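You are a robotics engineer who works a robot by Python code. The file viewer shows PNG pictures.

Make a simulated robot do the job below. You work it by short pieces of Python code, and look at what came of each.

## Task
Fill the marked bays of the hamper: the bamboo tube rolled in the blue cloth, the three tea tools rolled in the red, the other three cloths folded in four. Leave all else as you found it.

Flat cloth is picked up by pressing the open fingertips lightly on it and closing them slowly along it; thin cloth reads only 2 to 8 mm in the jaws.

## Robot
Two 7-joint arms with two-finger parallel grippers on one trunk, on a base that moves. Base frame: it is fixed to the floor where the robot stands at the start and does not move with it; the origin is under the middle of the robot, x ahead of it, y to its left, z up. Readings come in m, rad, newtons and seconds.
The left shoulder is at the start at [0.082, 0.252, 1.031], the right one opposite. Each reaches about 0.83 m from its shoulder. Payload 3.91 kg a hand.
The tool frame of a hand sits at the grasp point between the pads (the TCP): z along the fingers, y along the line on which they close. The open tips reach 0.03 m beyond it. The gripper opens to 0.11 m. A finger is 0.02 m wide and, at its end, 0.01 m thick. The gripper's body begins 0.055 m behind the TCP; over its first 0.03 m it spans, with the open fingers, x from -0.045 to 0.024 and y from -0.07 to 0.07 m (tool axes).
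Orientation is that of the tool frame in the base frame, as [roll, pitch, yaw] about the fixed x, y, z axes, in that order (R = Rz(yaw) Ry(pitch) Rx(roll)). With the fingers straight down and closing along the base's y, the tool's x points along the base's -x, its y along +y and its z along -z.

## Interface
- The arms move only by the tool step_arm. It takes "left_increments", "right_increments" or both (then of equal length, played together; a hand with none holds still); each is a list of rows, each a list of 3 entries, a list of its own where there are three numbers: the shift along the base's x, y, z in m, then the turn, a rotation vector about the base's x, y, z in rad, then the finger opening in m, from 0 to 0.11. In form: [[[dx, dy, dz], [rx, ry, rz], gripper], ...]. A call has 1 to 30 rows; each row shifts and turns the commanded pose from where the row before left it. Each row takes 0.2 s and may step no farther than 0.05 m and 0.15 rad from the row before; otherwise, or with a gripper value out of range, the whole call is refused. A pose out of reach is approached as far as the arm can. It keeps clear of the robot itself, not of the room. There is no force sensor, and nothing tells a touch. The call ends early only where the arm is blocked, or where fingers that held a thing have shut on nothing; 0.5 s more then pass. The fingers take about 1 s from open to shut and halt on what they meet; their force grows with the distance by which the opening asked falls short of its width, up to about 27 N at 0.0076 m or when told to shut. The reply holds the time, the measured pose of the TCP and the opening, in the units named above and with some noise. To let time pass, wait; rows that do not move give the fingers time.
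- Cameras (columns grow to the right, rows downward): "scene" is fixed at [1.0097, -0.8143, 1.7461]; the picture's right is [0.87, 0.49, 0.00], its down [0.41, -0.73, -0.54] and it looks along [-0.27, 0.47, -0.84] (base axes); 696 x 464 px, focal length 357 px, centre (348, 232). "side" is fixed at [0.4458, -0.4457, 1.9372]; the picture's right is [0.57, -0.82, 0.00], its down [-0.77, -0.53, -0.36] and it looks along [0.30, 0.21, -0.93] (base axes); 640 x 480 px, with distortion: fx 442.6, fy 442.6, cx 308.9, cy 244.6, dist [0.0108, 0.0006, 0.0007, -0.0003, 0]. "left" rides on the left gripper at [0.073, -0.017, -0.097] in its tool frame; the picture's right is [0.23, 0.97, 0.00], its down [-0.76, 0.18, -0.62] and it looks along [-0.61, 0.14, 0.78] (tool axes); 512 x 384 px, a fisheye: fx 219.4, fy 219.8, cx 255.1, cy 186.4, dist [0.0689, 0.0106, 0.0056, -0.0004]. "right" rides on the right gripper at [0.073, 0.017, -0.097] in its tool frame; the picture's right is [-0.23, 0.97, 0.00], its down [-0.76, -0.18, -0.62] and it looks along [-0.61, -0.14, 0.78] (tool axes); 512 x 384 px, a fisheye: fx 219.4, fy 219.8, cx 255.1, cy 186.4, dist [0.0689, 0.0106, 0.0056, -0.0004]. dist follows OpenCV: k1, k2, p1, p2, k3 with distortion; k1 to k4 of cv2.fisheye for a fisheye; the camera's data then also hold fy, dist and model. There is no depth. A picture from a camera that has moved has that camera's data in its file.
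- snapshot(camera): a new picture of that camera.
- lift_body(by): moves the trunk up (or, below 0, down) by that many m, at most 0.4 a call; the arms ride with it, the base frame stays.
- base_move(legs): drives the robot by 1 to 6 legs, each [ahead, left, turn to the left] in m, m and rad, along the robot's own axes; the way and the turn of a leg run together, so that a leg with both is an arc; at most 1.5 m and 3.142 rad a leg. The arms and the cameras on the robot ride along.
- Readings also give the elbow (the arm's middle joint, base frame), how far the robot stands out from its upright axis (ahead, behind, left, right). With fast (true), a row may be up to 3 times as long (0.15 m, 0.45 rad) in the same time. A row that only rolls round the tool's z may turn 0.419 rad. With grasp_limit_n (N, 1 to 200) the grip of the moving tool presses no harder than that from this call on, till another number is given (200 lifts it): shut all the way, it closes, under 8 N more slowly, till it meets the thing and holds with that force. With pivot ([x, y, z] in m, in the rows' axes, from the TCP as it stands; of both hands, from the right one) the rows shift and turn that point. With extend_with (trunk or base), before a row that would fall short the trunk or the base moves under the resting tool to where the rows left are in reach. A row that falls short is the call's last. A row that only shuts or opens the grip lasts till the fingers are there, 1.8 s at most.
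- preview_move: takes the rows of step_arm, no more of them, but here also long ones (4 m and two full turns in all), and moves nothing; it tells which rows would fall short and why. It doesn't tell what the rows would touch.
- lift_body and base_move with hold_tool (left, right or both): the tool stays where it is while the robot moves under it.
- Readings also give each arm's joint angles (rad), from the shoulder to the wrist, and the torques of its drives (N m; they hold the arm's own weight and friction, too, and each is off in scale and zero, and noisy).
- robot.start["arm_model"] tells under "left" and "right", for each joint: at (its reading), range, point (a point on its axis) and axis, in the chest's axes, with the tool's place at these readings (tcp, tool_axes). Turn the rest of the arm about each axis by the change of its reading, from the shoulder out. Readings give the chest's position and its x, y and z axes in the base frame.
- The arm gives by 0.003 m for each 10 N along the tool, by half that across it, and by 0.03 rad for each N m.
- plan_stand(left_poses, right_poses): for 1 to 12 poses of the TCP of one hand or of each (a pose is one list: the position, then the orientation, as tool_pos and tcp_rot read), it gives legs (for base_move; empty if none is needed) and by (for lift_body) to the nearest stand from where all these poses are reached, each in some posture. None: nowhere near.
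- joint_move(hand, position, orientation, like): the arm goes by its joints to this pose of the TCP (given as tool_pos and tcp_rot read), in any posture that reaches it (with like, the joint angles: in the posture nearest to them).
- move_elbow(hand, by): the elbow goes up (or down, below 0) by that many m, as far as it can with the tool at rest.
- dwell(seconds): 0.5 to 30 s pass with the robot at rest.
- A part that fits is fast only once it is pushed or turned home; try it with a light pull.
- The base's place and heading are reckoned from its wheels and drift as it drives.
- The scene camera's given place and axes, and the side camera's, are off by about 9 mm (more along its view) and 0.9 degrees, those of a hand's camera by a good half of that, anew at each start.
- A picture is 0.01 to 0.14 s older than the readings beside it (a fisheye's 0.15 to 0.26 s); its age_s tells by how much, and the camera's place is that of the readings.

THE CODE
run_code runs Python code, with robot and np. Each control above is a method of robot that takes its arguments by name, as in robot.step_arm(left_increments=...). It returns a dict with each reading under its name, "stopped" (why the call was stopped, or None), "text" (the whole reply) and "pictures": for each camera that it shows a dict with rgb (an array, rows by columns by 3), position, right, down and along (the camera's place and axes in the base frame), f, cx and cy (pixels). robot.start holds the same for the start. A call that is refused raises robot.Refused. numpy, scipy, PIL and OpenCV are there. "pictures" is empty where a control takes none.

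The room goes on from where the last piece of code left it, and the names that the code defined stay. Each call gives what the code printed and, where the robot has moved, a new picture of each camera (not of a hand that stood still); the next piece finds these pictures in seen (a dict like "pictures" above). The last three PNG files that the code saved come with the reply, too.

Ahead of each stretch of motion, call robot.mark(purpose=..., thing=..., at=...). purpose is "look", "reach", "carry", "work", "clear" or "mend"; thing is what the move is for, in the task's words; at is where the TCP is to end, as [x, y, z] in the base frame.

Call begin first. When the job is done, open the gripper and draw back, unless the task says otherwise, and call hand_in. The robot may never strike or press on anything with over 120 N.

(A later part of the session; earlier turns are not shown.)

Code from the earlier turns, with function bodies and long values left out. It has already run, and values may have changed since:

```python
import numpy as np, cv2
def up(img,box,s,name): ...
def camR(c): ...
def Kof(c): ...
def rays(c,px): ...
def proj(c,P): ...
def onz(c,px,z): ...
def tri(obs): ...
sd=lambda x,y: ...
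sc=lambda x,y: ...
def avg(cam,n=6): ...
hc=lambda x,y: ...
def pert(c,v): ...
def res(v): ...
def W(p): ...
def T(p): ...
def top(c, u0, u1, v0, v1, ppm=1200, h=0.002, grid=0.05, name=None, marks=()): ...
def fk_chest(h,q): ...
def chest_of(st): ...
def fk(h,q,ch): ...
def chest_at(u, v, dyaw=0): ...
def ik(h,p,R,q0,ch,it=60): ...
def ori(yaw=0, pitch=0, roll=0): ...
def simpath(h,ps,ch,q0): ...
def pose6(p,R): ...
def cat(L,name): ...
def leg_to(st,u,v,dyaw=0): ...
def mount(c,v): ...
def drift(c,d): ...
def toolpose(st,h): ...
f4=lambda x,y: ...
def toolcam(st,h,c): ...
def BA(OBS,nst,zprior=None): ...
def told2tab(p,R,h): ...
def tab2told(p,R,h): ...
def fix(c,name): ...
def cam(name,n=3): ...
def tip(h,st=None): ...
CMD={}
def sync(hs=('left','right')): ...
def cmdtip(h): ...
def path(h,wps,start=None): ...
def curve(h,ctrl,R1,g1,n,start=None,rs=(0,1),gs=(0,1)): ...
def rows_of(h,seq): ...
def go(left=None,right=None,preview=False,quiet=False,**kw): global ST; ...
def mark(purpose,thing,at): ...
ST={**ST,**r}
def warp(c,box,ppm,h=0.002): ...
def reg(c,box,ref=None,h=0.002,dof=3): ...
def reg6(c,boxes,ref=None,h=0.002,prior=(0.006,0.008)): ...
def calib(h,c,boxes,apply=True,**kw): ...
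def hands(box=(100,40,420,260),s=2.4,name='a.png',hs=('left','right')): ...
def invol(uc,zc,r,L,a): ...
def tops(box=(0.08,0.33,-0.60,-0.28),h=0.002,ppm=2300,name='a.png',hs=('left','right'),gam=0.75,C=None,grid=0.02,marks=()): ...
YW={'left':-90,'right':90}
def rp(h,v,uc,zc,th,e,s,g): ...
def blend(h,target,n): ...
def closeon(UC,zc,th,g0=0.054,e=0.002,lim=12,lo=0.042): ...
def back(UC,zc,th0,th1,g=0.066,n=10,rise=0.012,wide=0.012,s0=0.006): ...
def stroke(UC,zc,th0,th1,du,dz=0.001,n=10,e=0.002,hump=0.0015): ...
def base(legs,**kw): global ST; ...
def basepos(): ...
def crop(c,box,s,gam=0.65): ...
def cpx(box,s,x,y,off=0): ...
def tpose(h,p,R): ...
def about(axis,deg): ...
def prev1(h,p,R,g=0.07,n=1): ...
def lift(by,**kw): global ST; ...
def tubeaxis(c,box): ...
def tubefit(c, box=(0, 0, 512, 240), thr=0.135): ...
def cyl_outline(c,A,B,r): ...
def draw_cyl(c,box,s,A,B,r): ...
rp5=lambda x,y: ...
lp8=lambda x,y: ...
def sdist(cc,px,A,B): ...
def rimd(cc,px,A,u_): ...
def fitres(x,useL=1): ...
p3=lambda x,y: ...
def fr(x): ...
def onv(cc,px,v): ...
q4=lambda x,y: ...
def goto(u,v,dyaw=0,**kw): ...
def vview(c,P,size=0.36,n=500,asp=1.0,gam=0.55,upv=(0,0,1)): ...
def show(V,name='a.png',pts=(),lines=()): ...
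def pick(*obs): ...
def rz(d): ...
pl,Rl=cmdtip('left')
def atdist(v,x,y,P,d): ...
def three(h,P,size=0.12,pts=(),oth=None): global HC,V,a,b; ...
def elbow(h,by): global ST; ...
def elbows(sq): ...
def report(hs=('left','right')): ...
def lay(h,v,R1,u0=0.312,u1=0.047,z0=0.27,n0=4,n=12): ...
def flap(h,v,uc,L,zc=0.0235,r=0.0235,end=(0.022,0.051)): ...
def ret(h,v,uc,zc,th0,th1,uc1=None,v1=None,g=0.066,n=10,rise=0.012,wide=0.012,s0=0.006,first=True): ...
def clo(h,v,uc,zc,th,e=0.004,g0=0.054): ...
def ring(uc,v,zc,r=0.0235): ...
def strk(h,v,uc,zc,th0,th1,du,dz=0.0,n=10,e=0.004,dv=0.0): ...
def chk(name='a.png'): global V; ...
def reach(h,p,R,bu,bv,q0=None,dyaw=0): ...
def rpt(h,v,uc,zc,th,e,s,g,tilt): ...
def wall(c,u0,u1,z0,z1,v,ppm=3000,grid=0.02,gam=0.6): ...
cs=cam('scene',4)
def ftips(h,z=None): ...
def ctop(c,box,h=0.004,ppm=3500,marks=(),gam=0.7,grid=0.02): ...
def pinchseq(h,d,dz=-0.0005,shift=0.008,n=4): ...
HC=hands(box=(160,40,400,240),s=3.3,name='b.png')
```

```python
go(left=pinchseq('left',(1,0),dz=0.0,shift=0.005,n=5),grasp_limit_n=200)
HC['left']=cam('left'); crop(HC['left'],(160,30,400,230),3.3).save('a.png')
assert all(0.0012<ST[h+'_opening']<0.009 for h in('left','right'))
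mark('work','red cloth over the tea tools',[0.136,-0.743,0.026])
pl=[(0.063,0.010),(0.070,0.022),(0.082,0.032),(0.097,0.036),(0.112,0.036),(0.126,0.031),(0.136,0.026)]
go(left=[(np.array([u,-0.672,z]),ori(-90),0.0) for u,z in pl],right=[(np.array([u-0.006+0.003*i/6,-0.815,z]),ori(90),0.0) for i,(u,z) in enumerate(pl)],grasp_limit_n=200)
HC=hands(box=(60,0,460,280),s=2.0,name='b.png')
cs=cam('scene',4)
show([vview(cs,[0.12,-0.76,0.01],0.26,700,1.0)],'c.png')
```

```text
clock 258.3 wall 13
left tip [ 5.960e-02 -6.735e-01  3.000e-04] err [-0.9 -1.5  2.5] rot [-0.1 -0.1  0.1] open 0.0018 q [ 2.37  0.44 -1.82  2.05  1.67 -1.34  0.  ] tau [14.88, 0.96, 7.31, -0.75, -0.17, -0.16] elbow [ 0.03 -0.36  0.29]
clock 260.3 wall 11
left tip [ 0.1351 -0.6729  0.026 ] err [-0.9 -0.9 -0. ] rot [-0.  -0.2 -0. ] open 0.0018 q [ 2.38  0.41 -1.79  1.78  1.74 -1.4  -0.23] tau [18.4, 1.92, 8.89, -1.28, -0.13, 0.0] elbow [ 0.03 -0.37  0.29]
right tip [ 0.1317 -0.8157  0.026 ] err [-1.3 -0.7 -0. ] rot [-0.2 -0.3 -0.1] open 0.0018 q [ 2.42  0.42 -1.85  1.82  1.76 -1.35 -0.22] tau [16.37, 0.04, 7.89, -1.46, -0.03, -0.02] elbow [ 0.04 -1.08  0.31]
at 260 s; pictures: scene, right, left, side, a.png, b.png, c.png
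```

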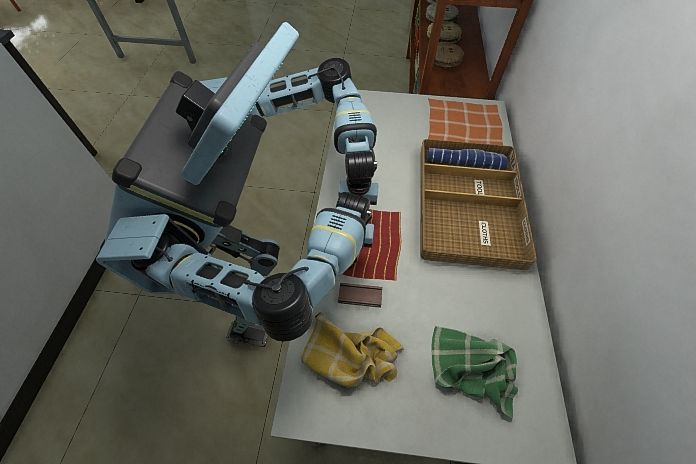

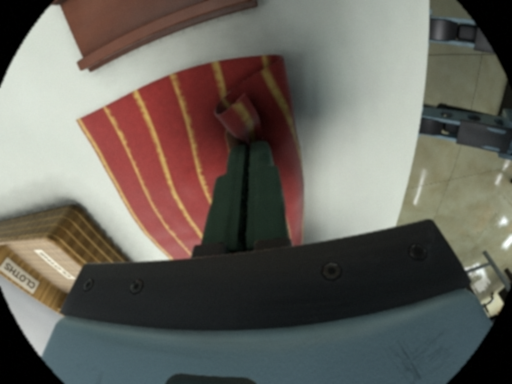

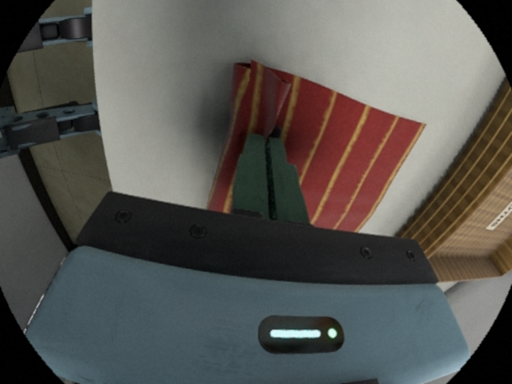

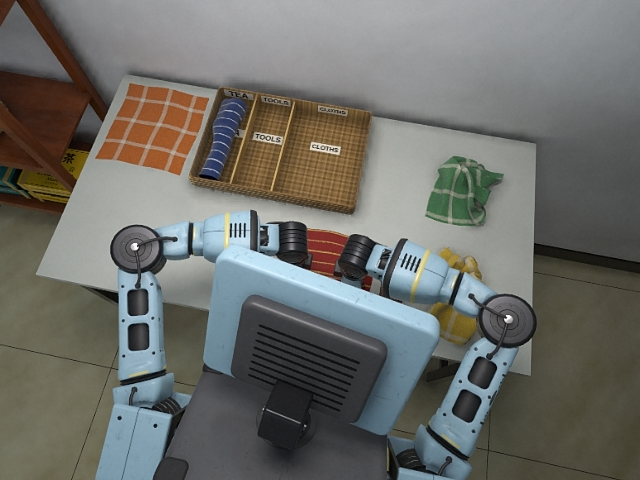

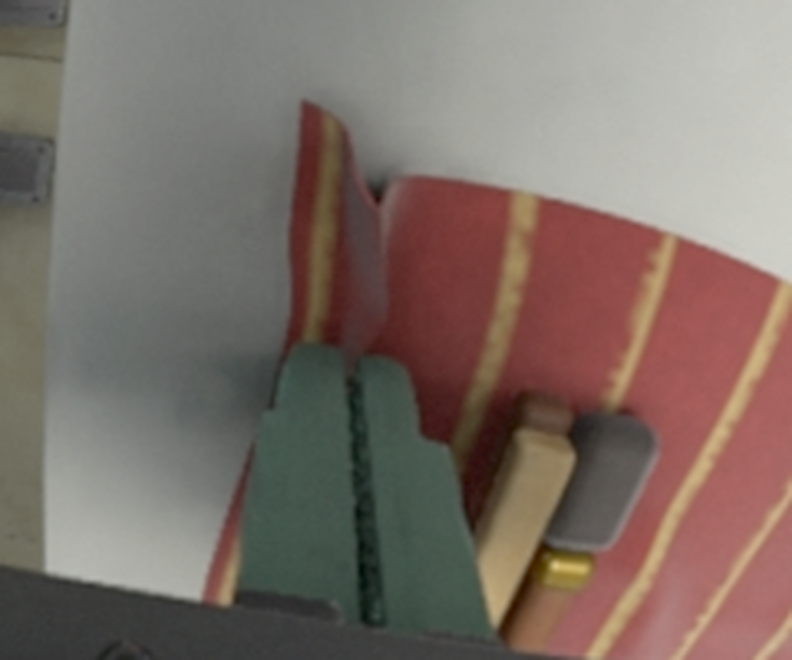

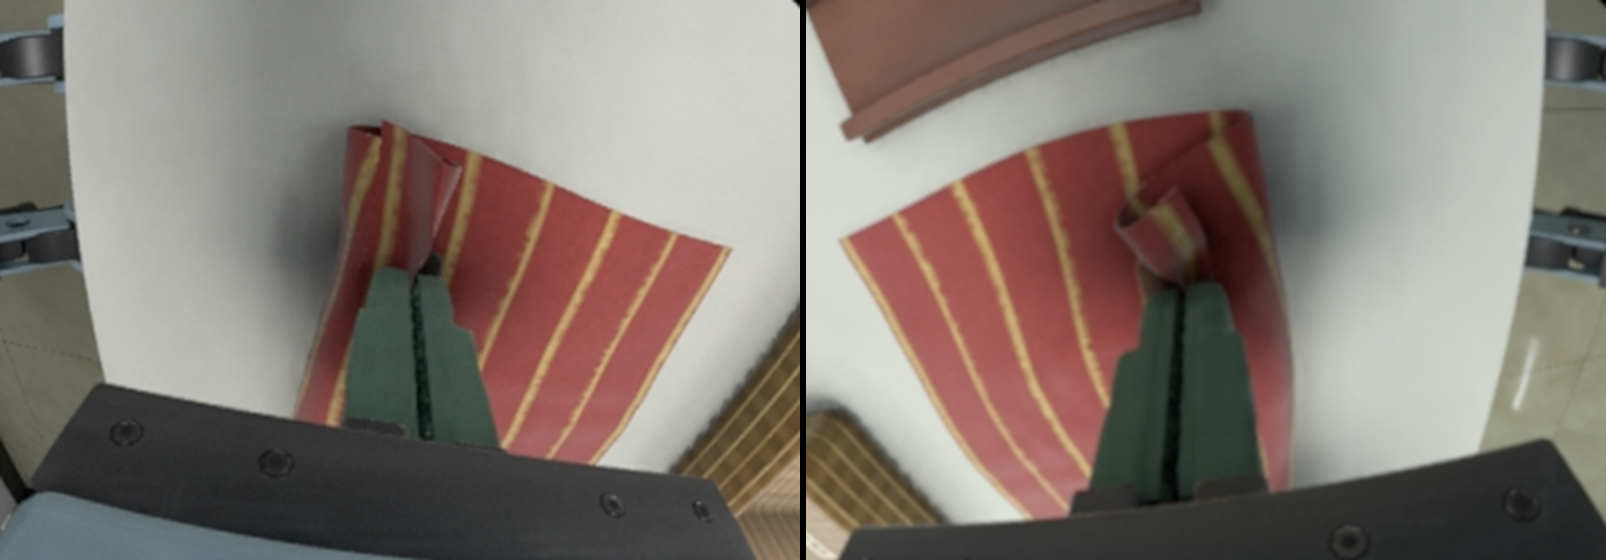

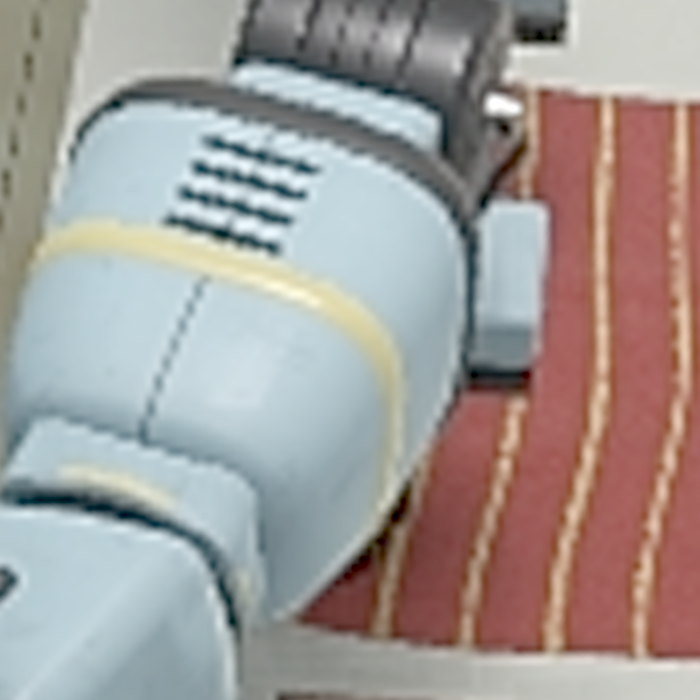

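```python
cat([ctop(HC[h],(0.06,0.20,-0.78 if h=='left' else -0.89,-0.60 if h=='left' else -0.71),0.012,4200,marks=ftips(h),gam=0.55) for h in('left','right')],'a.png')
```

```text
at 260 s; pictures: a.png
```

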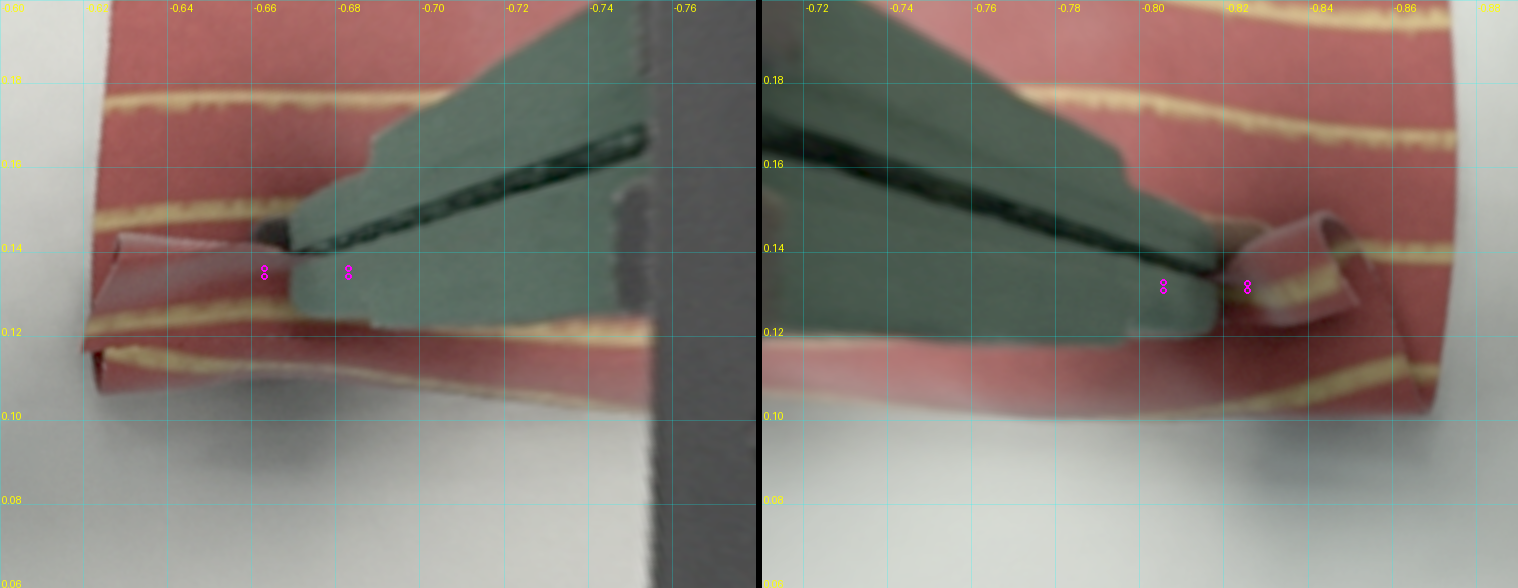

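```python
mark('work','red cloth over the tea tools',[0.15,-0.743,0.026])
sl=path('left',[([0.150,-0.672,0.0265],ori(-90,-28),0.0,4),([0.149,-0.672,0.029],None,0.012,1),([0.147,-0.672,0.034],None,0.028,1)])
sr=path('right',[([0.152,-0.815,0.0245],ori(90,-28),0.0,4),([0.151,-0.815,0.027],None,0.012,1),([0.149,-0.815,0.033],None,0.028,1)])
go(left=sl,right=sr,grasp_limit_n=200)
HC=hands(box=(60,0,460,280),s=2.0,name='b.png')
cat([ctop(HC[h],(0.08,0.22,-0.78 if h=='left' else -0.89,-0.60 if h=='left' else -0.71),0.012,4200,marks=ftips(h),gam=0.55) for h in('left','right')],'a.png')
```

```text
clock 262.0 wall 11
left tip [ 0.1469 -0.6721  0.0345] err [-0.1 -0.1  0.5] rot [ 0.1 -0.2 -0. ] open 0.0279 q [ 2.26  0.25 -1.74  1.24  2.11 -1.74 -0.58] tau [21.55, 0.96, 8.55, -1.03, 0.27, -0.36] elbow [ 0.05 -0.42  0.26]
right tip [ 0.1485 -0.8156  0.0325] err [-0.5 -0.6 -0.5] rot [-0.  -0.  -0.2] open 0.0277 q [ 2.28  0.26 -1.79  1.25  2.14 -1.71 -0.6 ] tau [20.16, 0.1, 7.22, -1.07, 0.46, -0.33] elbow [ 0.06 -1.03  0.26]
at 262 s; pictures: scene, right, left, side, b.png, a.png
```

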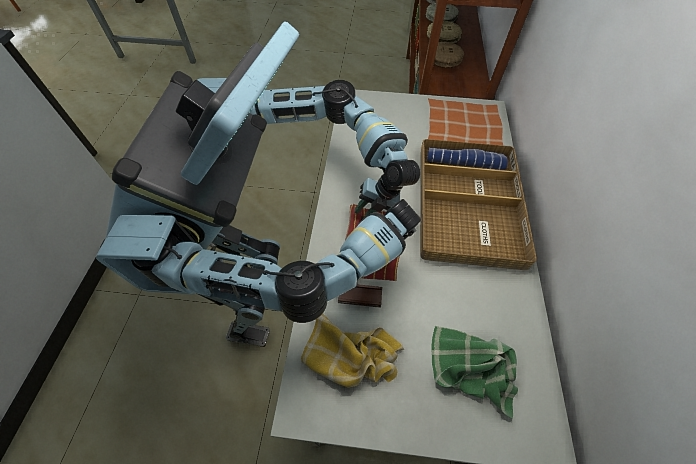

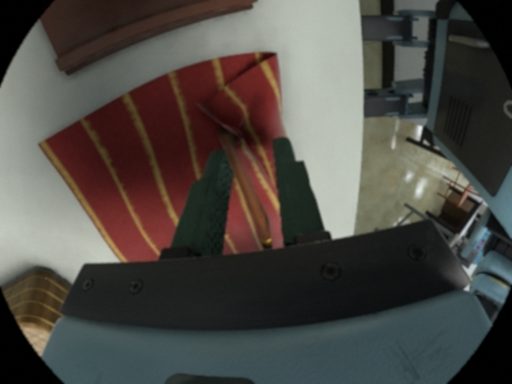

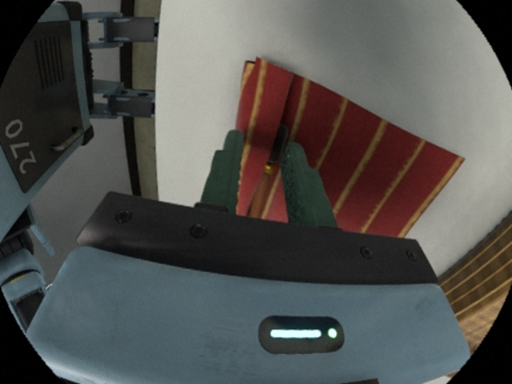

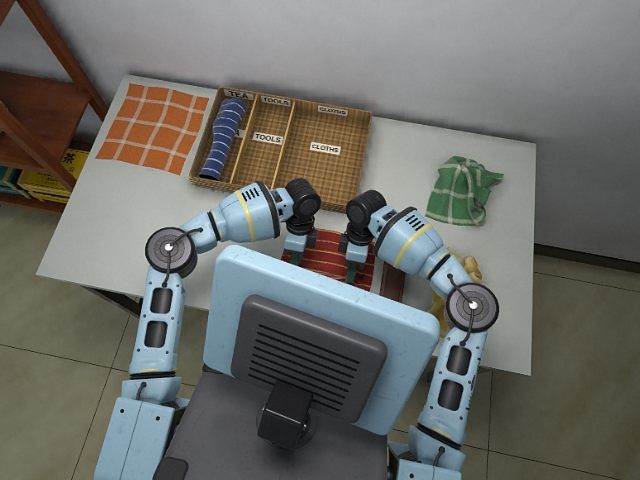

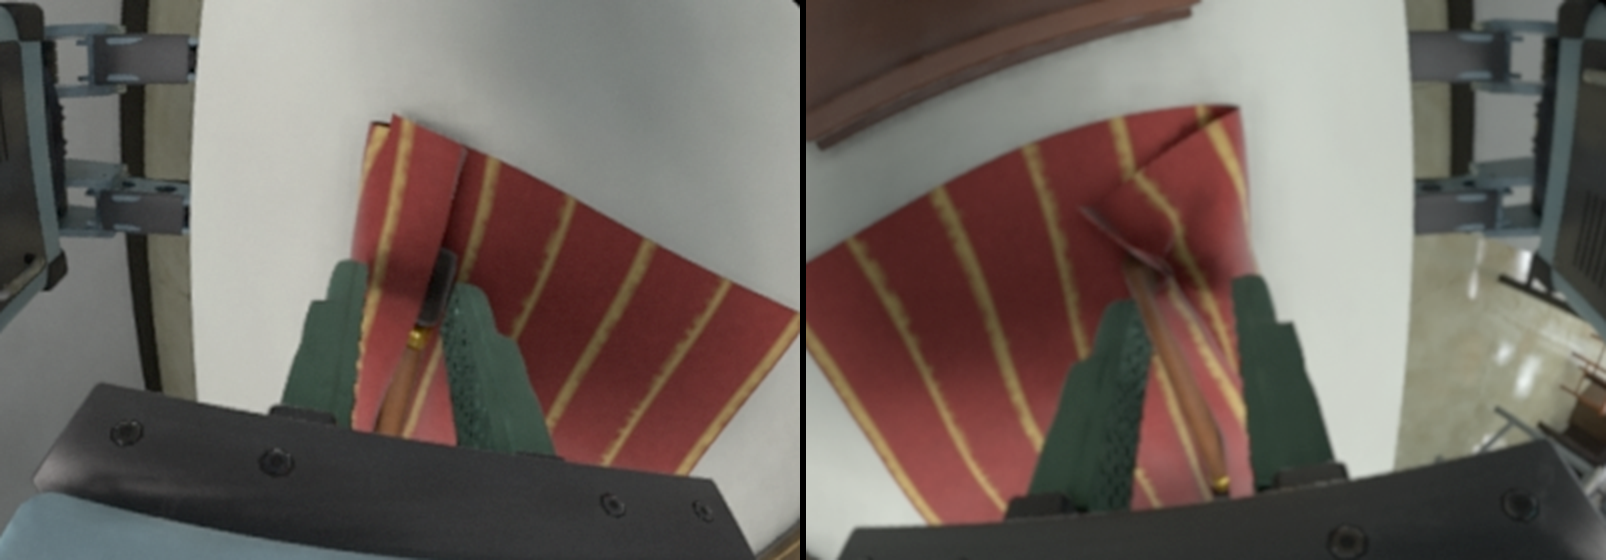

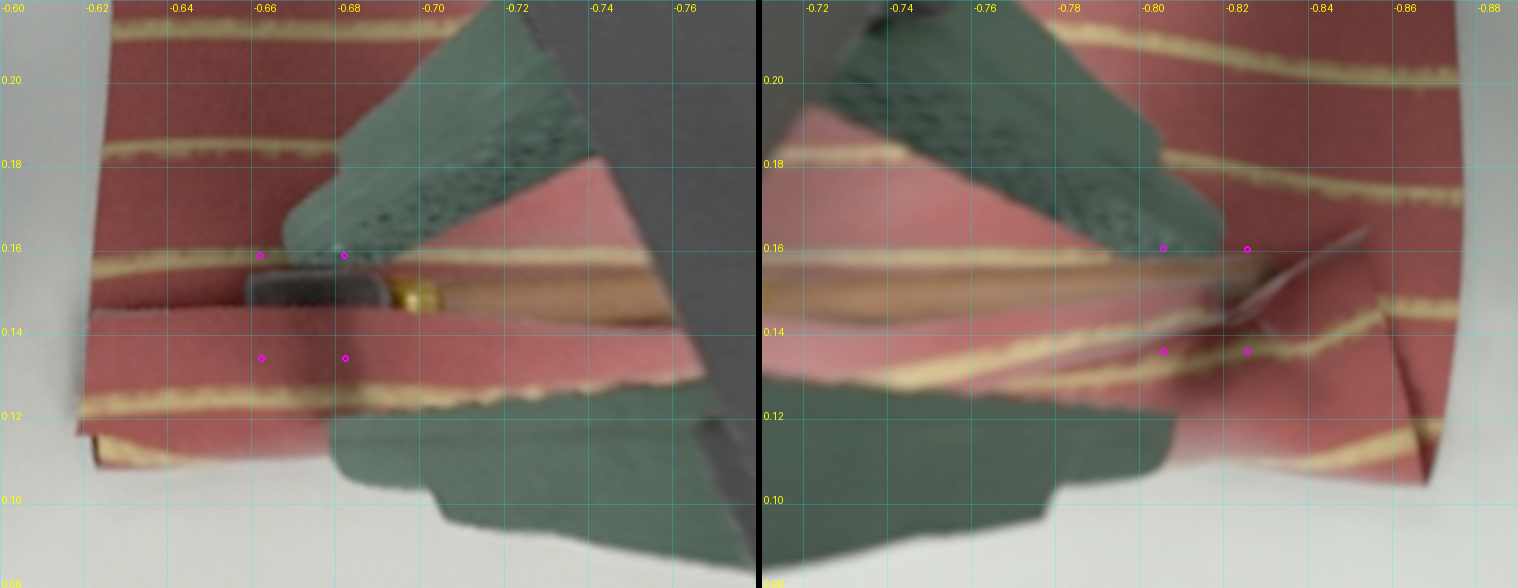

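```python
VV={'left':-0.679,'right':-0.800}; UC={'left':0.1325,'right':0.1335}
mark('reach','tea tools in the red cloth',[0.133,-0.743,0.003])
sq={h:path(h,[([0.138,(VV[h]+cmdtip(h)[0][1])/2,0.040],ori(YW[h],-12),0.058,2),([UC[h],VV[h],0.03],ori(YW[h],0),0.072,2),([UC[h],VV[h],0.0035],None,0.072,2)]) for h in VV}
go(**sq,grasp_limit_n=10)
HC=hands(box=(60,0,460,280),s=2.0,name='b.png')
def both(u0=0.08,u1=0.22,h=0.012,name='a.png'):
    cat([ctop(HC[k],(u0,u1,-0.78 if k=='left' else -0.89,-0.60 if k=='left' else -0.71),h,4200,marks=ftips(k),gam=0.55) for k in('left','right')],name)
both()
```

```text
clock 263.7 wall 2
left tip [ 0.132  -0.68    0.0044] err [-0.5 -1.   0.9] rot [-0.2 -0.  -0.1] open 0.0717 q [ 2.36  0.39 -1.83  1.78  1.71 -1.35 -0.21] tau [17.99, 1.23, 8.62, -1.21, -0.18, 0.02] elbow [ 0.04 -0.37  0.29]
right tip [ 0.1333 -0.801   0.0031] err [-0.2 -1.  -0.4] rot [ 0.3  0.1 -0.1] open 0.0717 q [ 2.39  0.37 -1.88  1.78  1.74 -1.31 -0.21] tau [17.24, 0.6, 7.94, -0.82, 0.03, -0.08] elbow [ 0.04 -1.07  0.3 ]
at 264 s; pictures: scene, right, left, side, b.png, a.png
```

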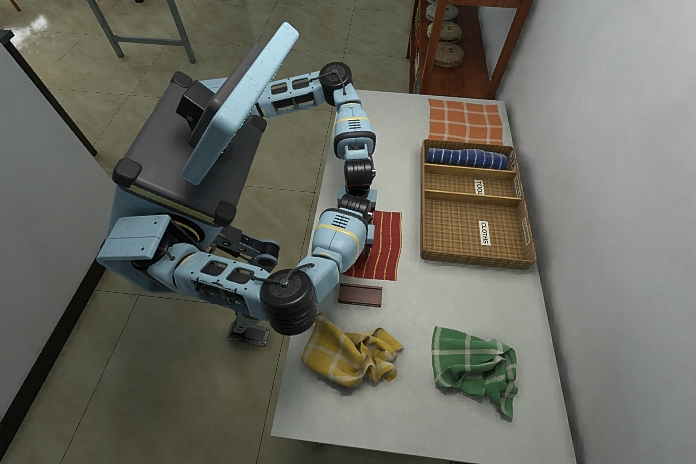

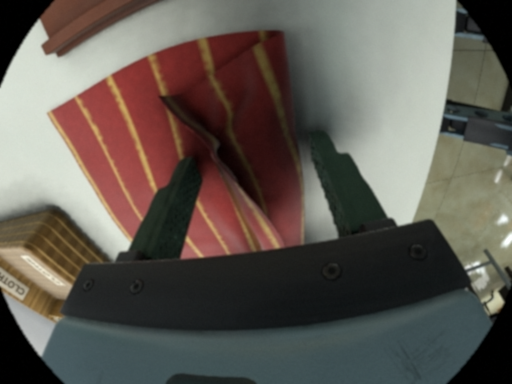

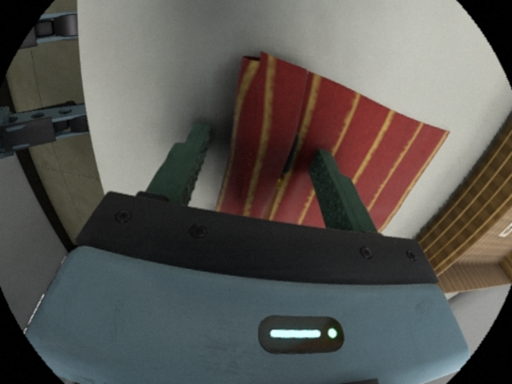

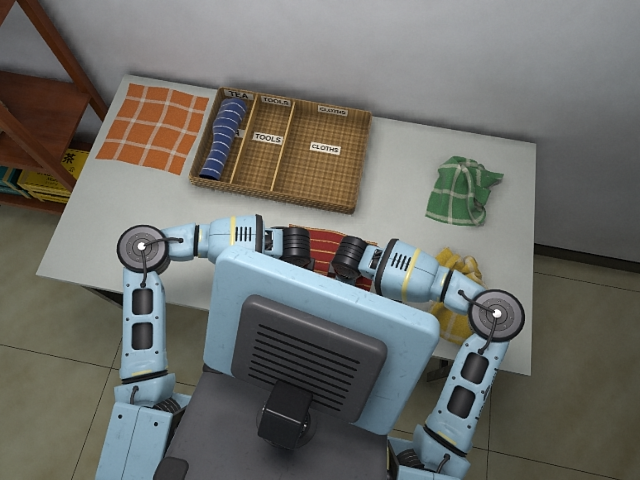

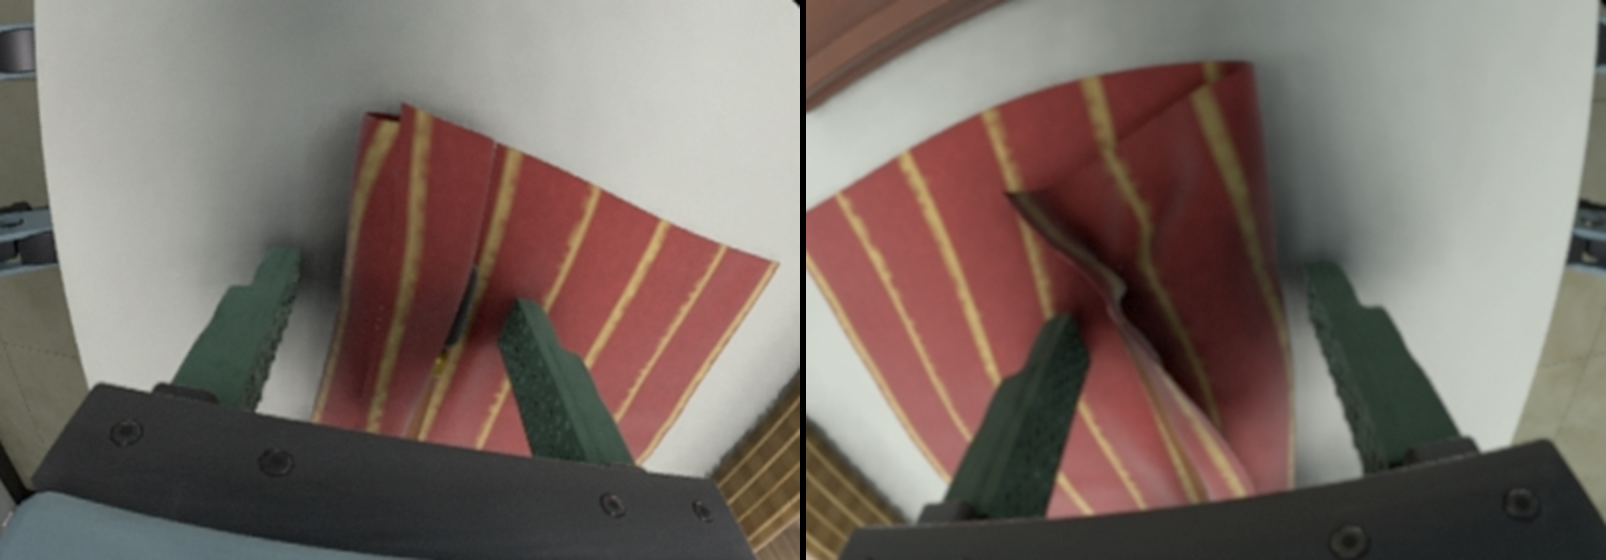

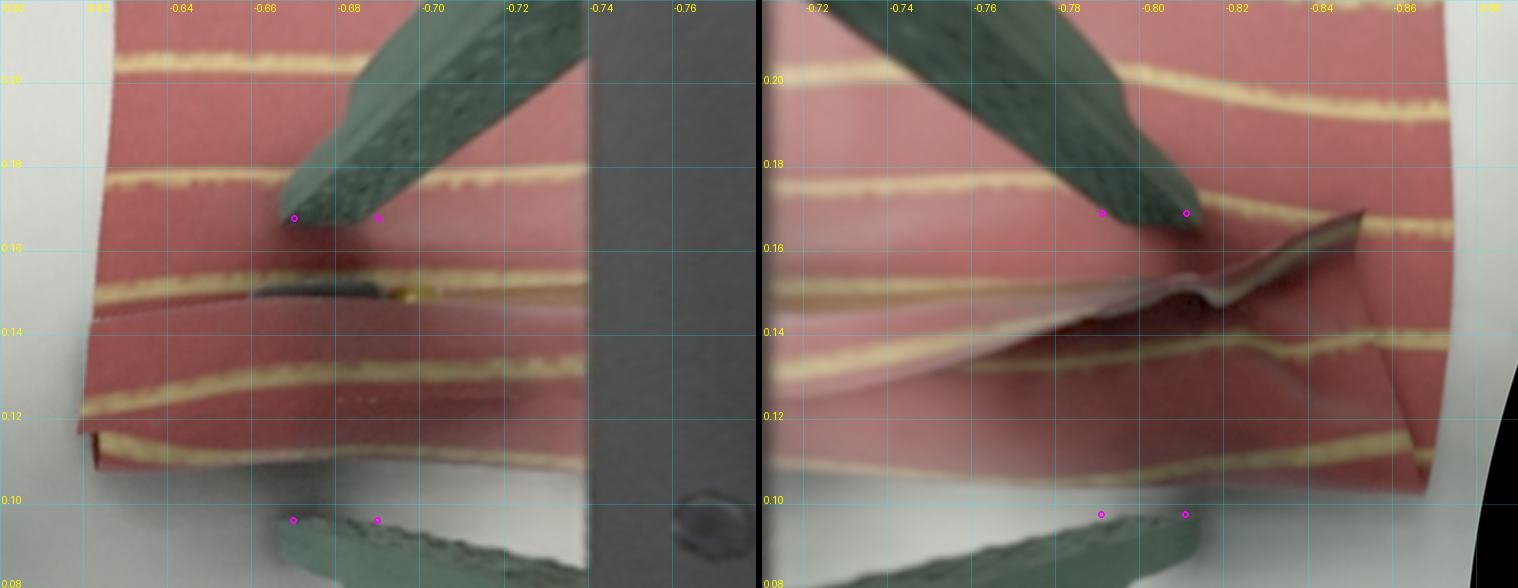

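```python
UC={'left':0.132,'right':0.130}
zz={'left':0.003,'right':0.0035}
sq={h:path(h,[([UC[h],VV[h],zz[h]],None,0.052,2),(None,None,0.04,1),(None,None,0.0,1)]) for h in VV}
go(**sq,grasp_limit_n=9)
HC=hands(box=(60,0,460,280),s=2.0,name='b.png'); both()
```

```text
clock 271.2 wall 65
left tip [ 0.1286 -0.6799  0.0044] err [-3.4 -0.9  1.4] rot [0.1 0.4 0.2] open 0.0354 q [ 2.35  0.38 -1.83  1.78  1.72 -1.36 -0.2 ] tau [19.21, 2.28, 8.81, -2.99, -1.04, 0.28] elbow [ 0.04 -0.37  0.29]
right tip [ 0.1255 -0.8007  0.0047] err [-4.5 -0.7  1.2] rot [-0.1  0.6  0.2] open 0.0473 q [ 2.39  0.37 -1.87  1.8   1.75 -1.32 -0.21] tau [17.43, 0.65, 7.99, -3.85, -1.33, 0.44] elbow [ 0.04 -1.07  0.3 ]
at 273 s; pictures: scene, right, left, side, b.png, a.png
```

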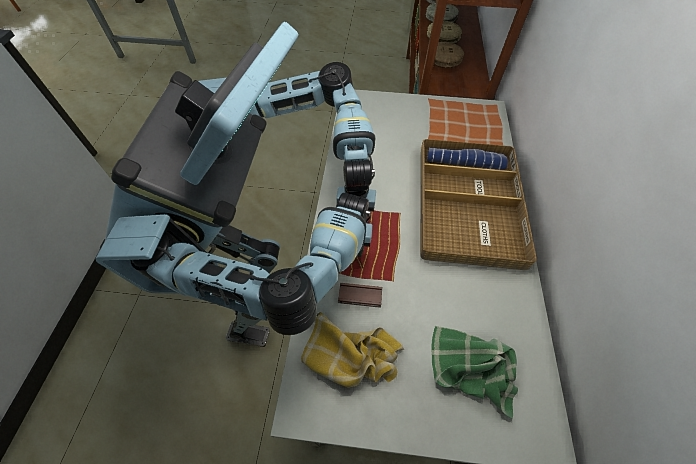

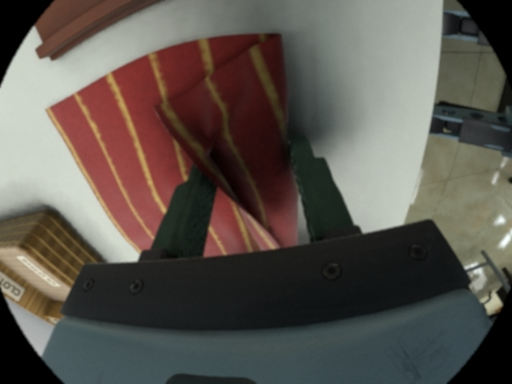

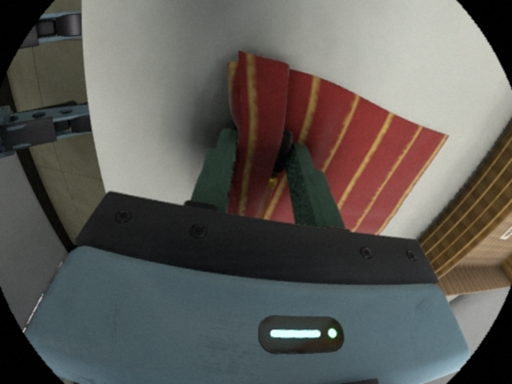

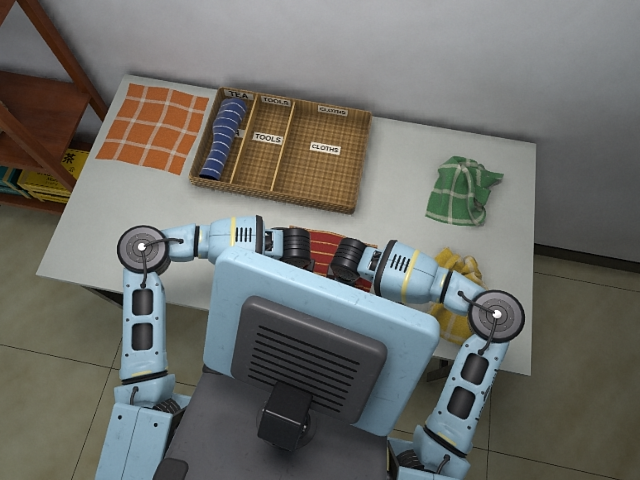

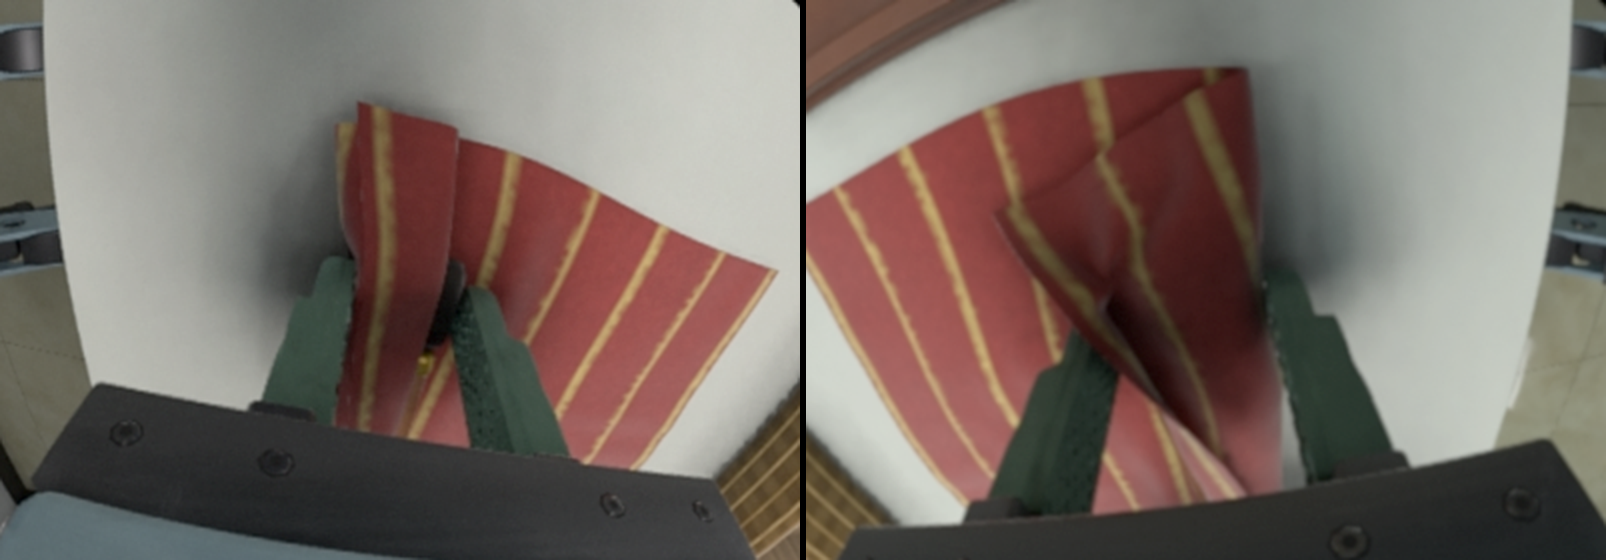

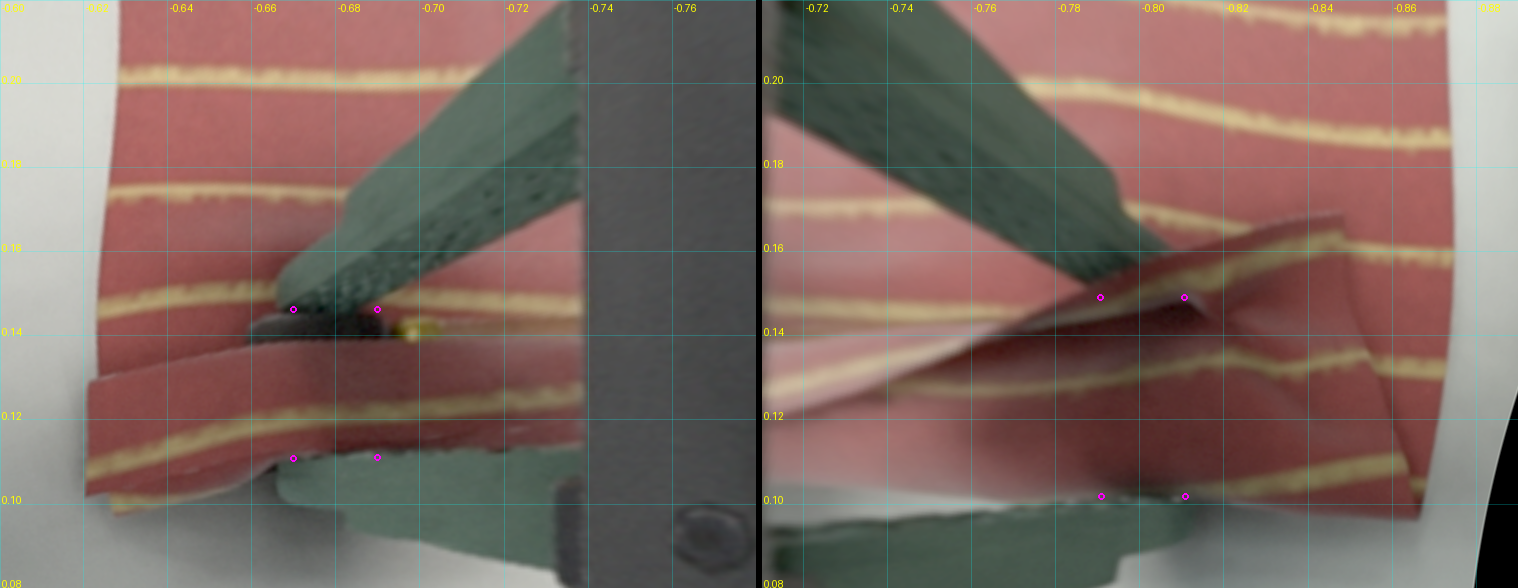

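```python
print(ST['text'][:2500])
r=robot.snapshot(camera='scene'); print(r['text'][:800])
```

```text
clock: 271.2
left_tool_pos: [0.7023, -0.2157, 0.834]
left_tcp_rot: [-3.135, -0.002, 1.981]
left_opening: 0.0354
left_joint angles: [2.354, 0.384, -1.826, 1.785, 1.716, -1.36, -0.204]
left_joint torques: [19.21, 2.28, 8.81, -2.99, -1.04, 0.28, -0.17]
left_elbow: [0.5071, 0.014, 1.0849]
right_tool_pos: [0.7467, -0.3283, 0.8327]
right_tcp_rot: [3.131, -0.001, -1.16]
right_opening: 0.0473
right_joint angles: [2.393, 0.372, -1.874, 1.796, 1.747, -1.318, -0.206]
right_joint torques: [17.43, 0.65, 7.99, -3.85, -1.33, 0.44, 0.03]
right_elbow: [0.783, -0.6249, 1.095]
left joints allow a turn about the tool's z of: [2.793, -3.491]
right joints allow a turn about the tool's z of: [3.491, -2.793]
trunk travel left (down, up): [-0.293, 0.221]
robot x, y, heading: [0.2863, -0.4641, 0.402]
stands out: [0.54, 0.32, 0.42, 0.41]
chest position: [0.3403, -0.439, 1.043]
chest axes: [[0.7615, 0.3295, -0.5582], [-0.3971, 0.9178, 0.0], [0.5123, 0.2217, 0.8297]]
taken
at 276 s; pictures: none, as the robot has not moved
```

```python
HC0=HC; HC={k:cam(k,1) for k in('left','right')}
cat([crop(HC[k],(150,20,380,220),3.4) for k in('left','right')],'a.png')
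cat([crop(HC0[k],(150,20,380,220),3.4) for k in('left','right')],'b.png')
```

```text
at 276 s; pictures: a.png, b.png
```

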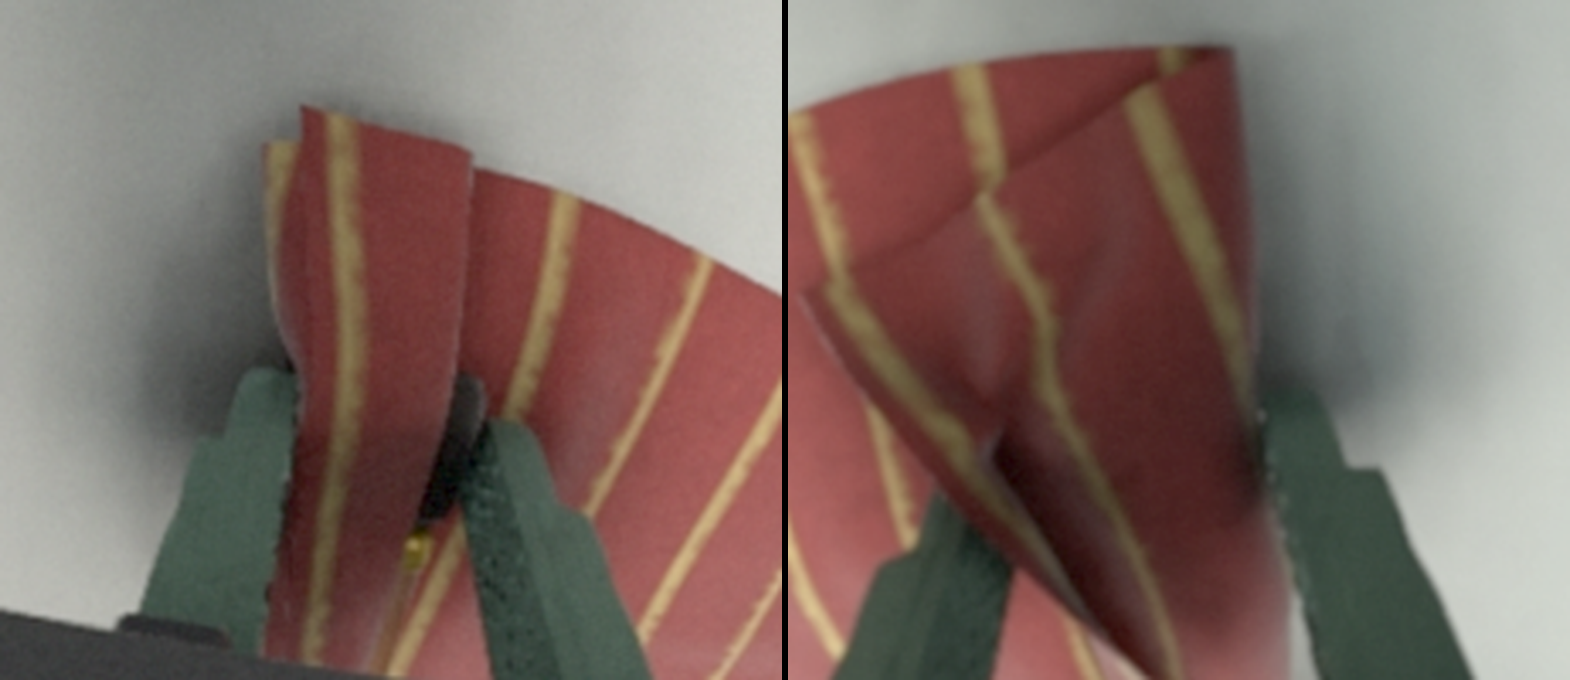

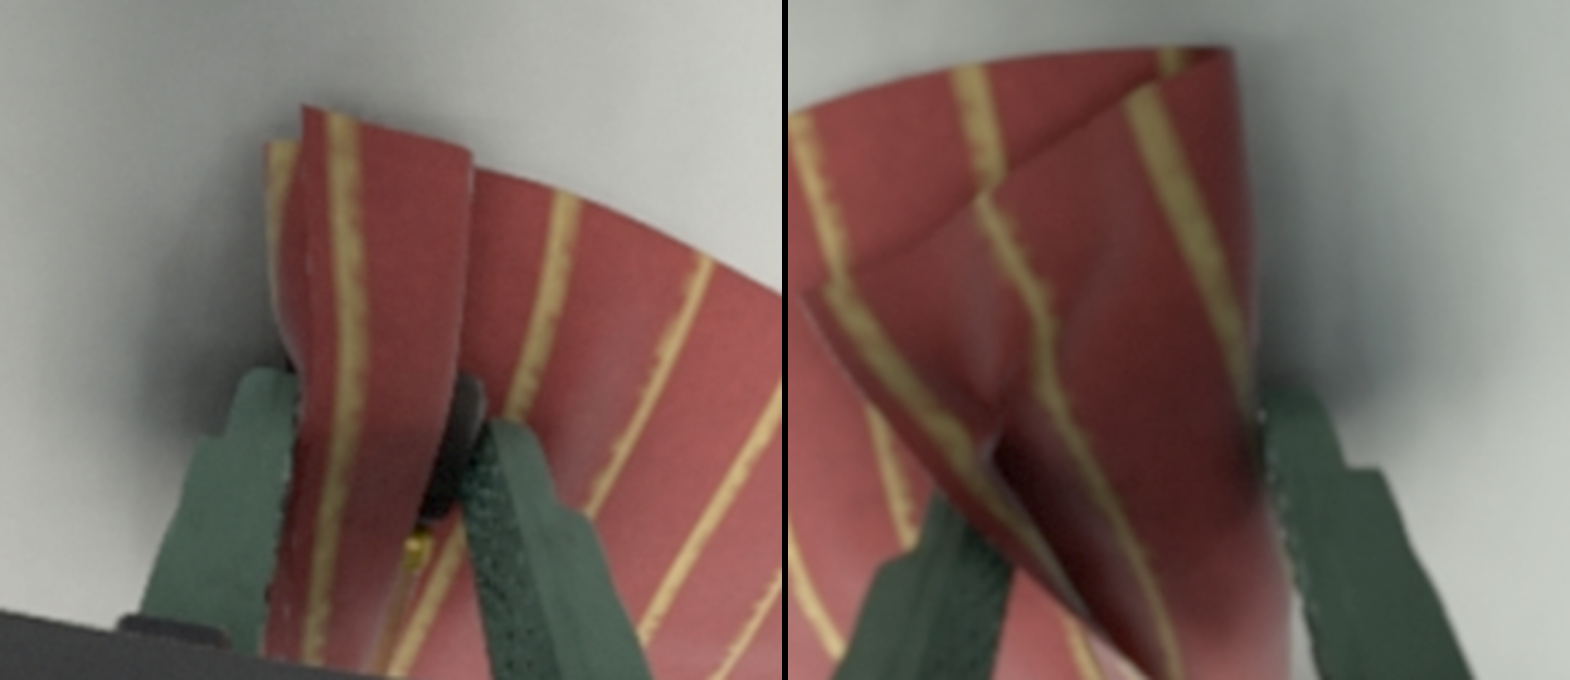

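```python
mark('work','tea tools in the red cloth',[0.14,-0.743,0.03])
ZC=0.037; EE=0.008
sq={h:[rp(h,VV[h],UC[h]-0.002+0.010*i/8,0.013+(ZC-0.013)*np.sin(np.pi/2*i/8),-48*(i/8)**1.2,EE,0,0.0) for i in range(1,9)] for h in VV}
elbows(sq)
go(**sq,grasp_limit_n=9)
UC={h:UC[h]+0.008 for h in UC}
HC=hands(box=(60,0,460,280),s=2.0,name='b.png')
```

```text
left lowest elbow (model) [ 0.06 -0.47  0.23] end elbow [ 0.06 -0.47  0.23] end q [ 2.18  0.08 -1.84  0.87  2.36 -1.98 -0.73] ik err 0.000
right lowest elbow (model) [ 0.06 -0.97  0.23] end elbow [ 0.06 -0.97  0.23] end q [ 2.19  0.08 -1.86  0.88  2.38 -1.97 -0.73] ik err 0.000
clock 278.5 wall 12
left tip [ 0.1337 -0.6793  0.0326] err [-0.4 -0.3  0.9] rot [0.2 0.1 0.2] open 0.0359 q [ 2.14  0.09 -1.73  0.88  2.27 -2.02 -0.69] tau [22.39, 0.63, 7.41, -0.27, 0.76, -0.39] elbow [ 0.06 -0.47  0.22]
right tip [ 0.1311 -0.8007  0.0326] err [-1.  -0.7  0.9] rot [0.2 0.2 0. ] open 0.0464 q [ 2.15  0.1  -1.77  0.9   2.31 -1.99 -0.7 ] tau [20.7, -0.28, 6.19, -0.36, 0.54, -0.02] elbow [ 0.06 -0.98  0.22]
at 279 s; pictures: scene, right, left, side, b.png
```

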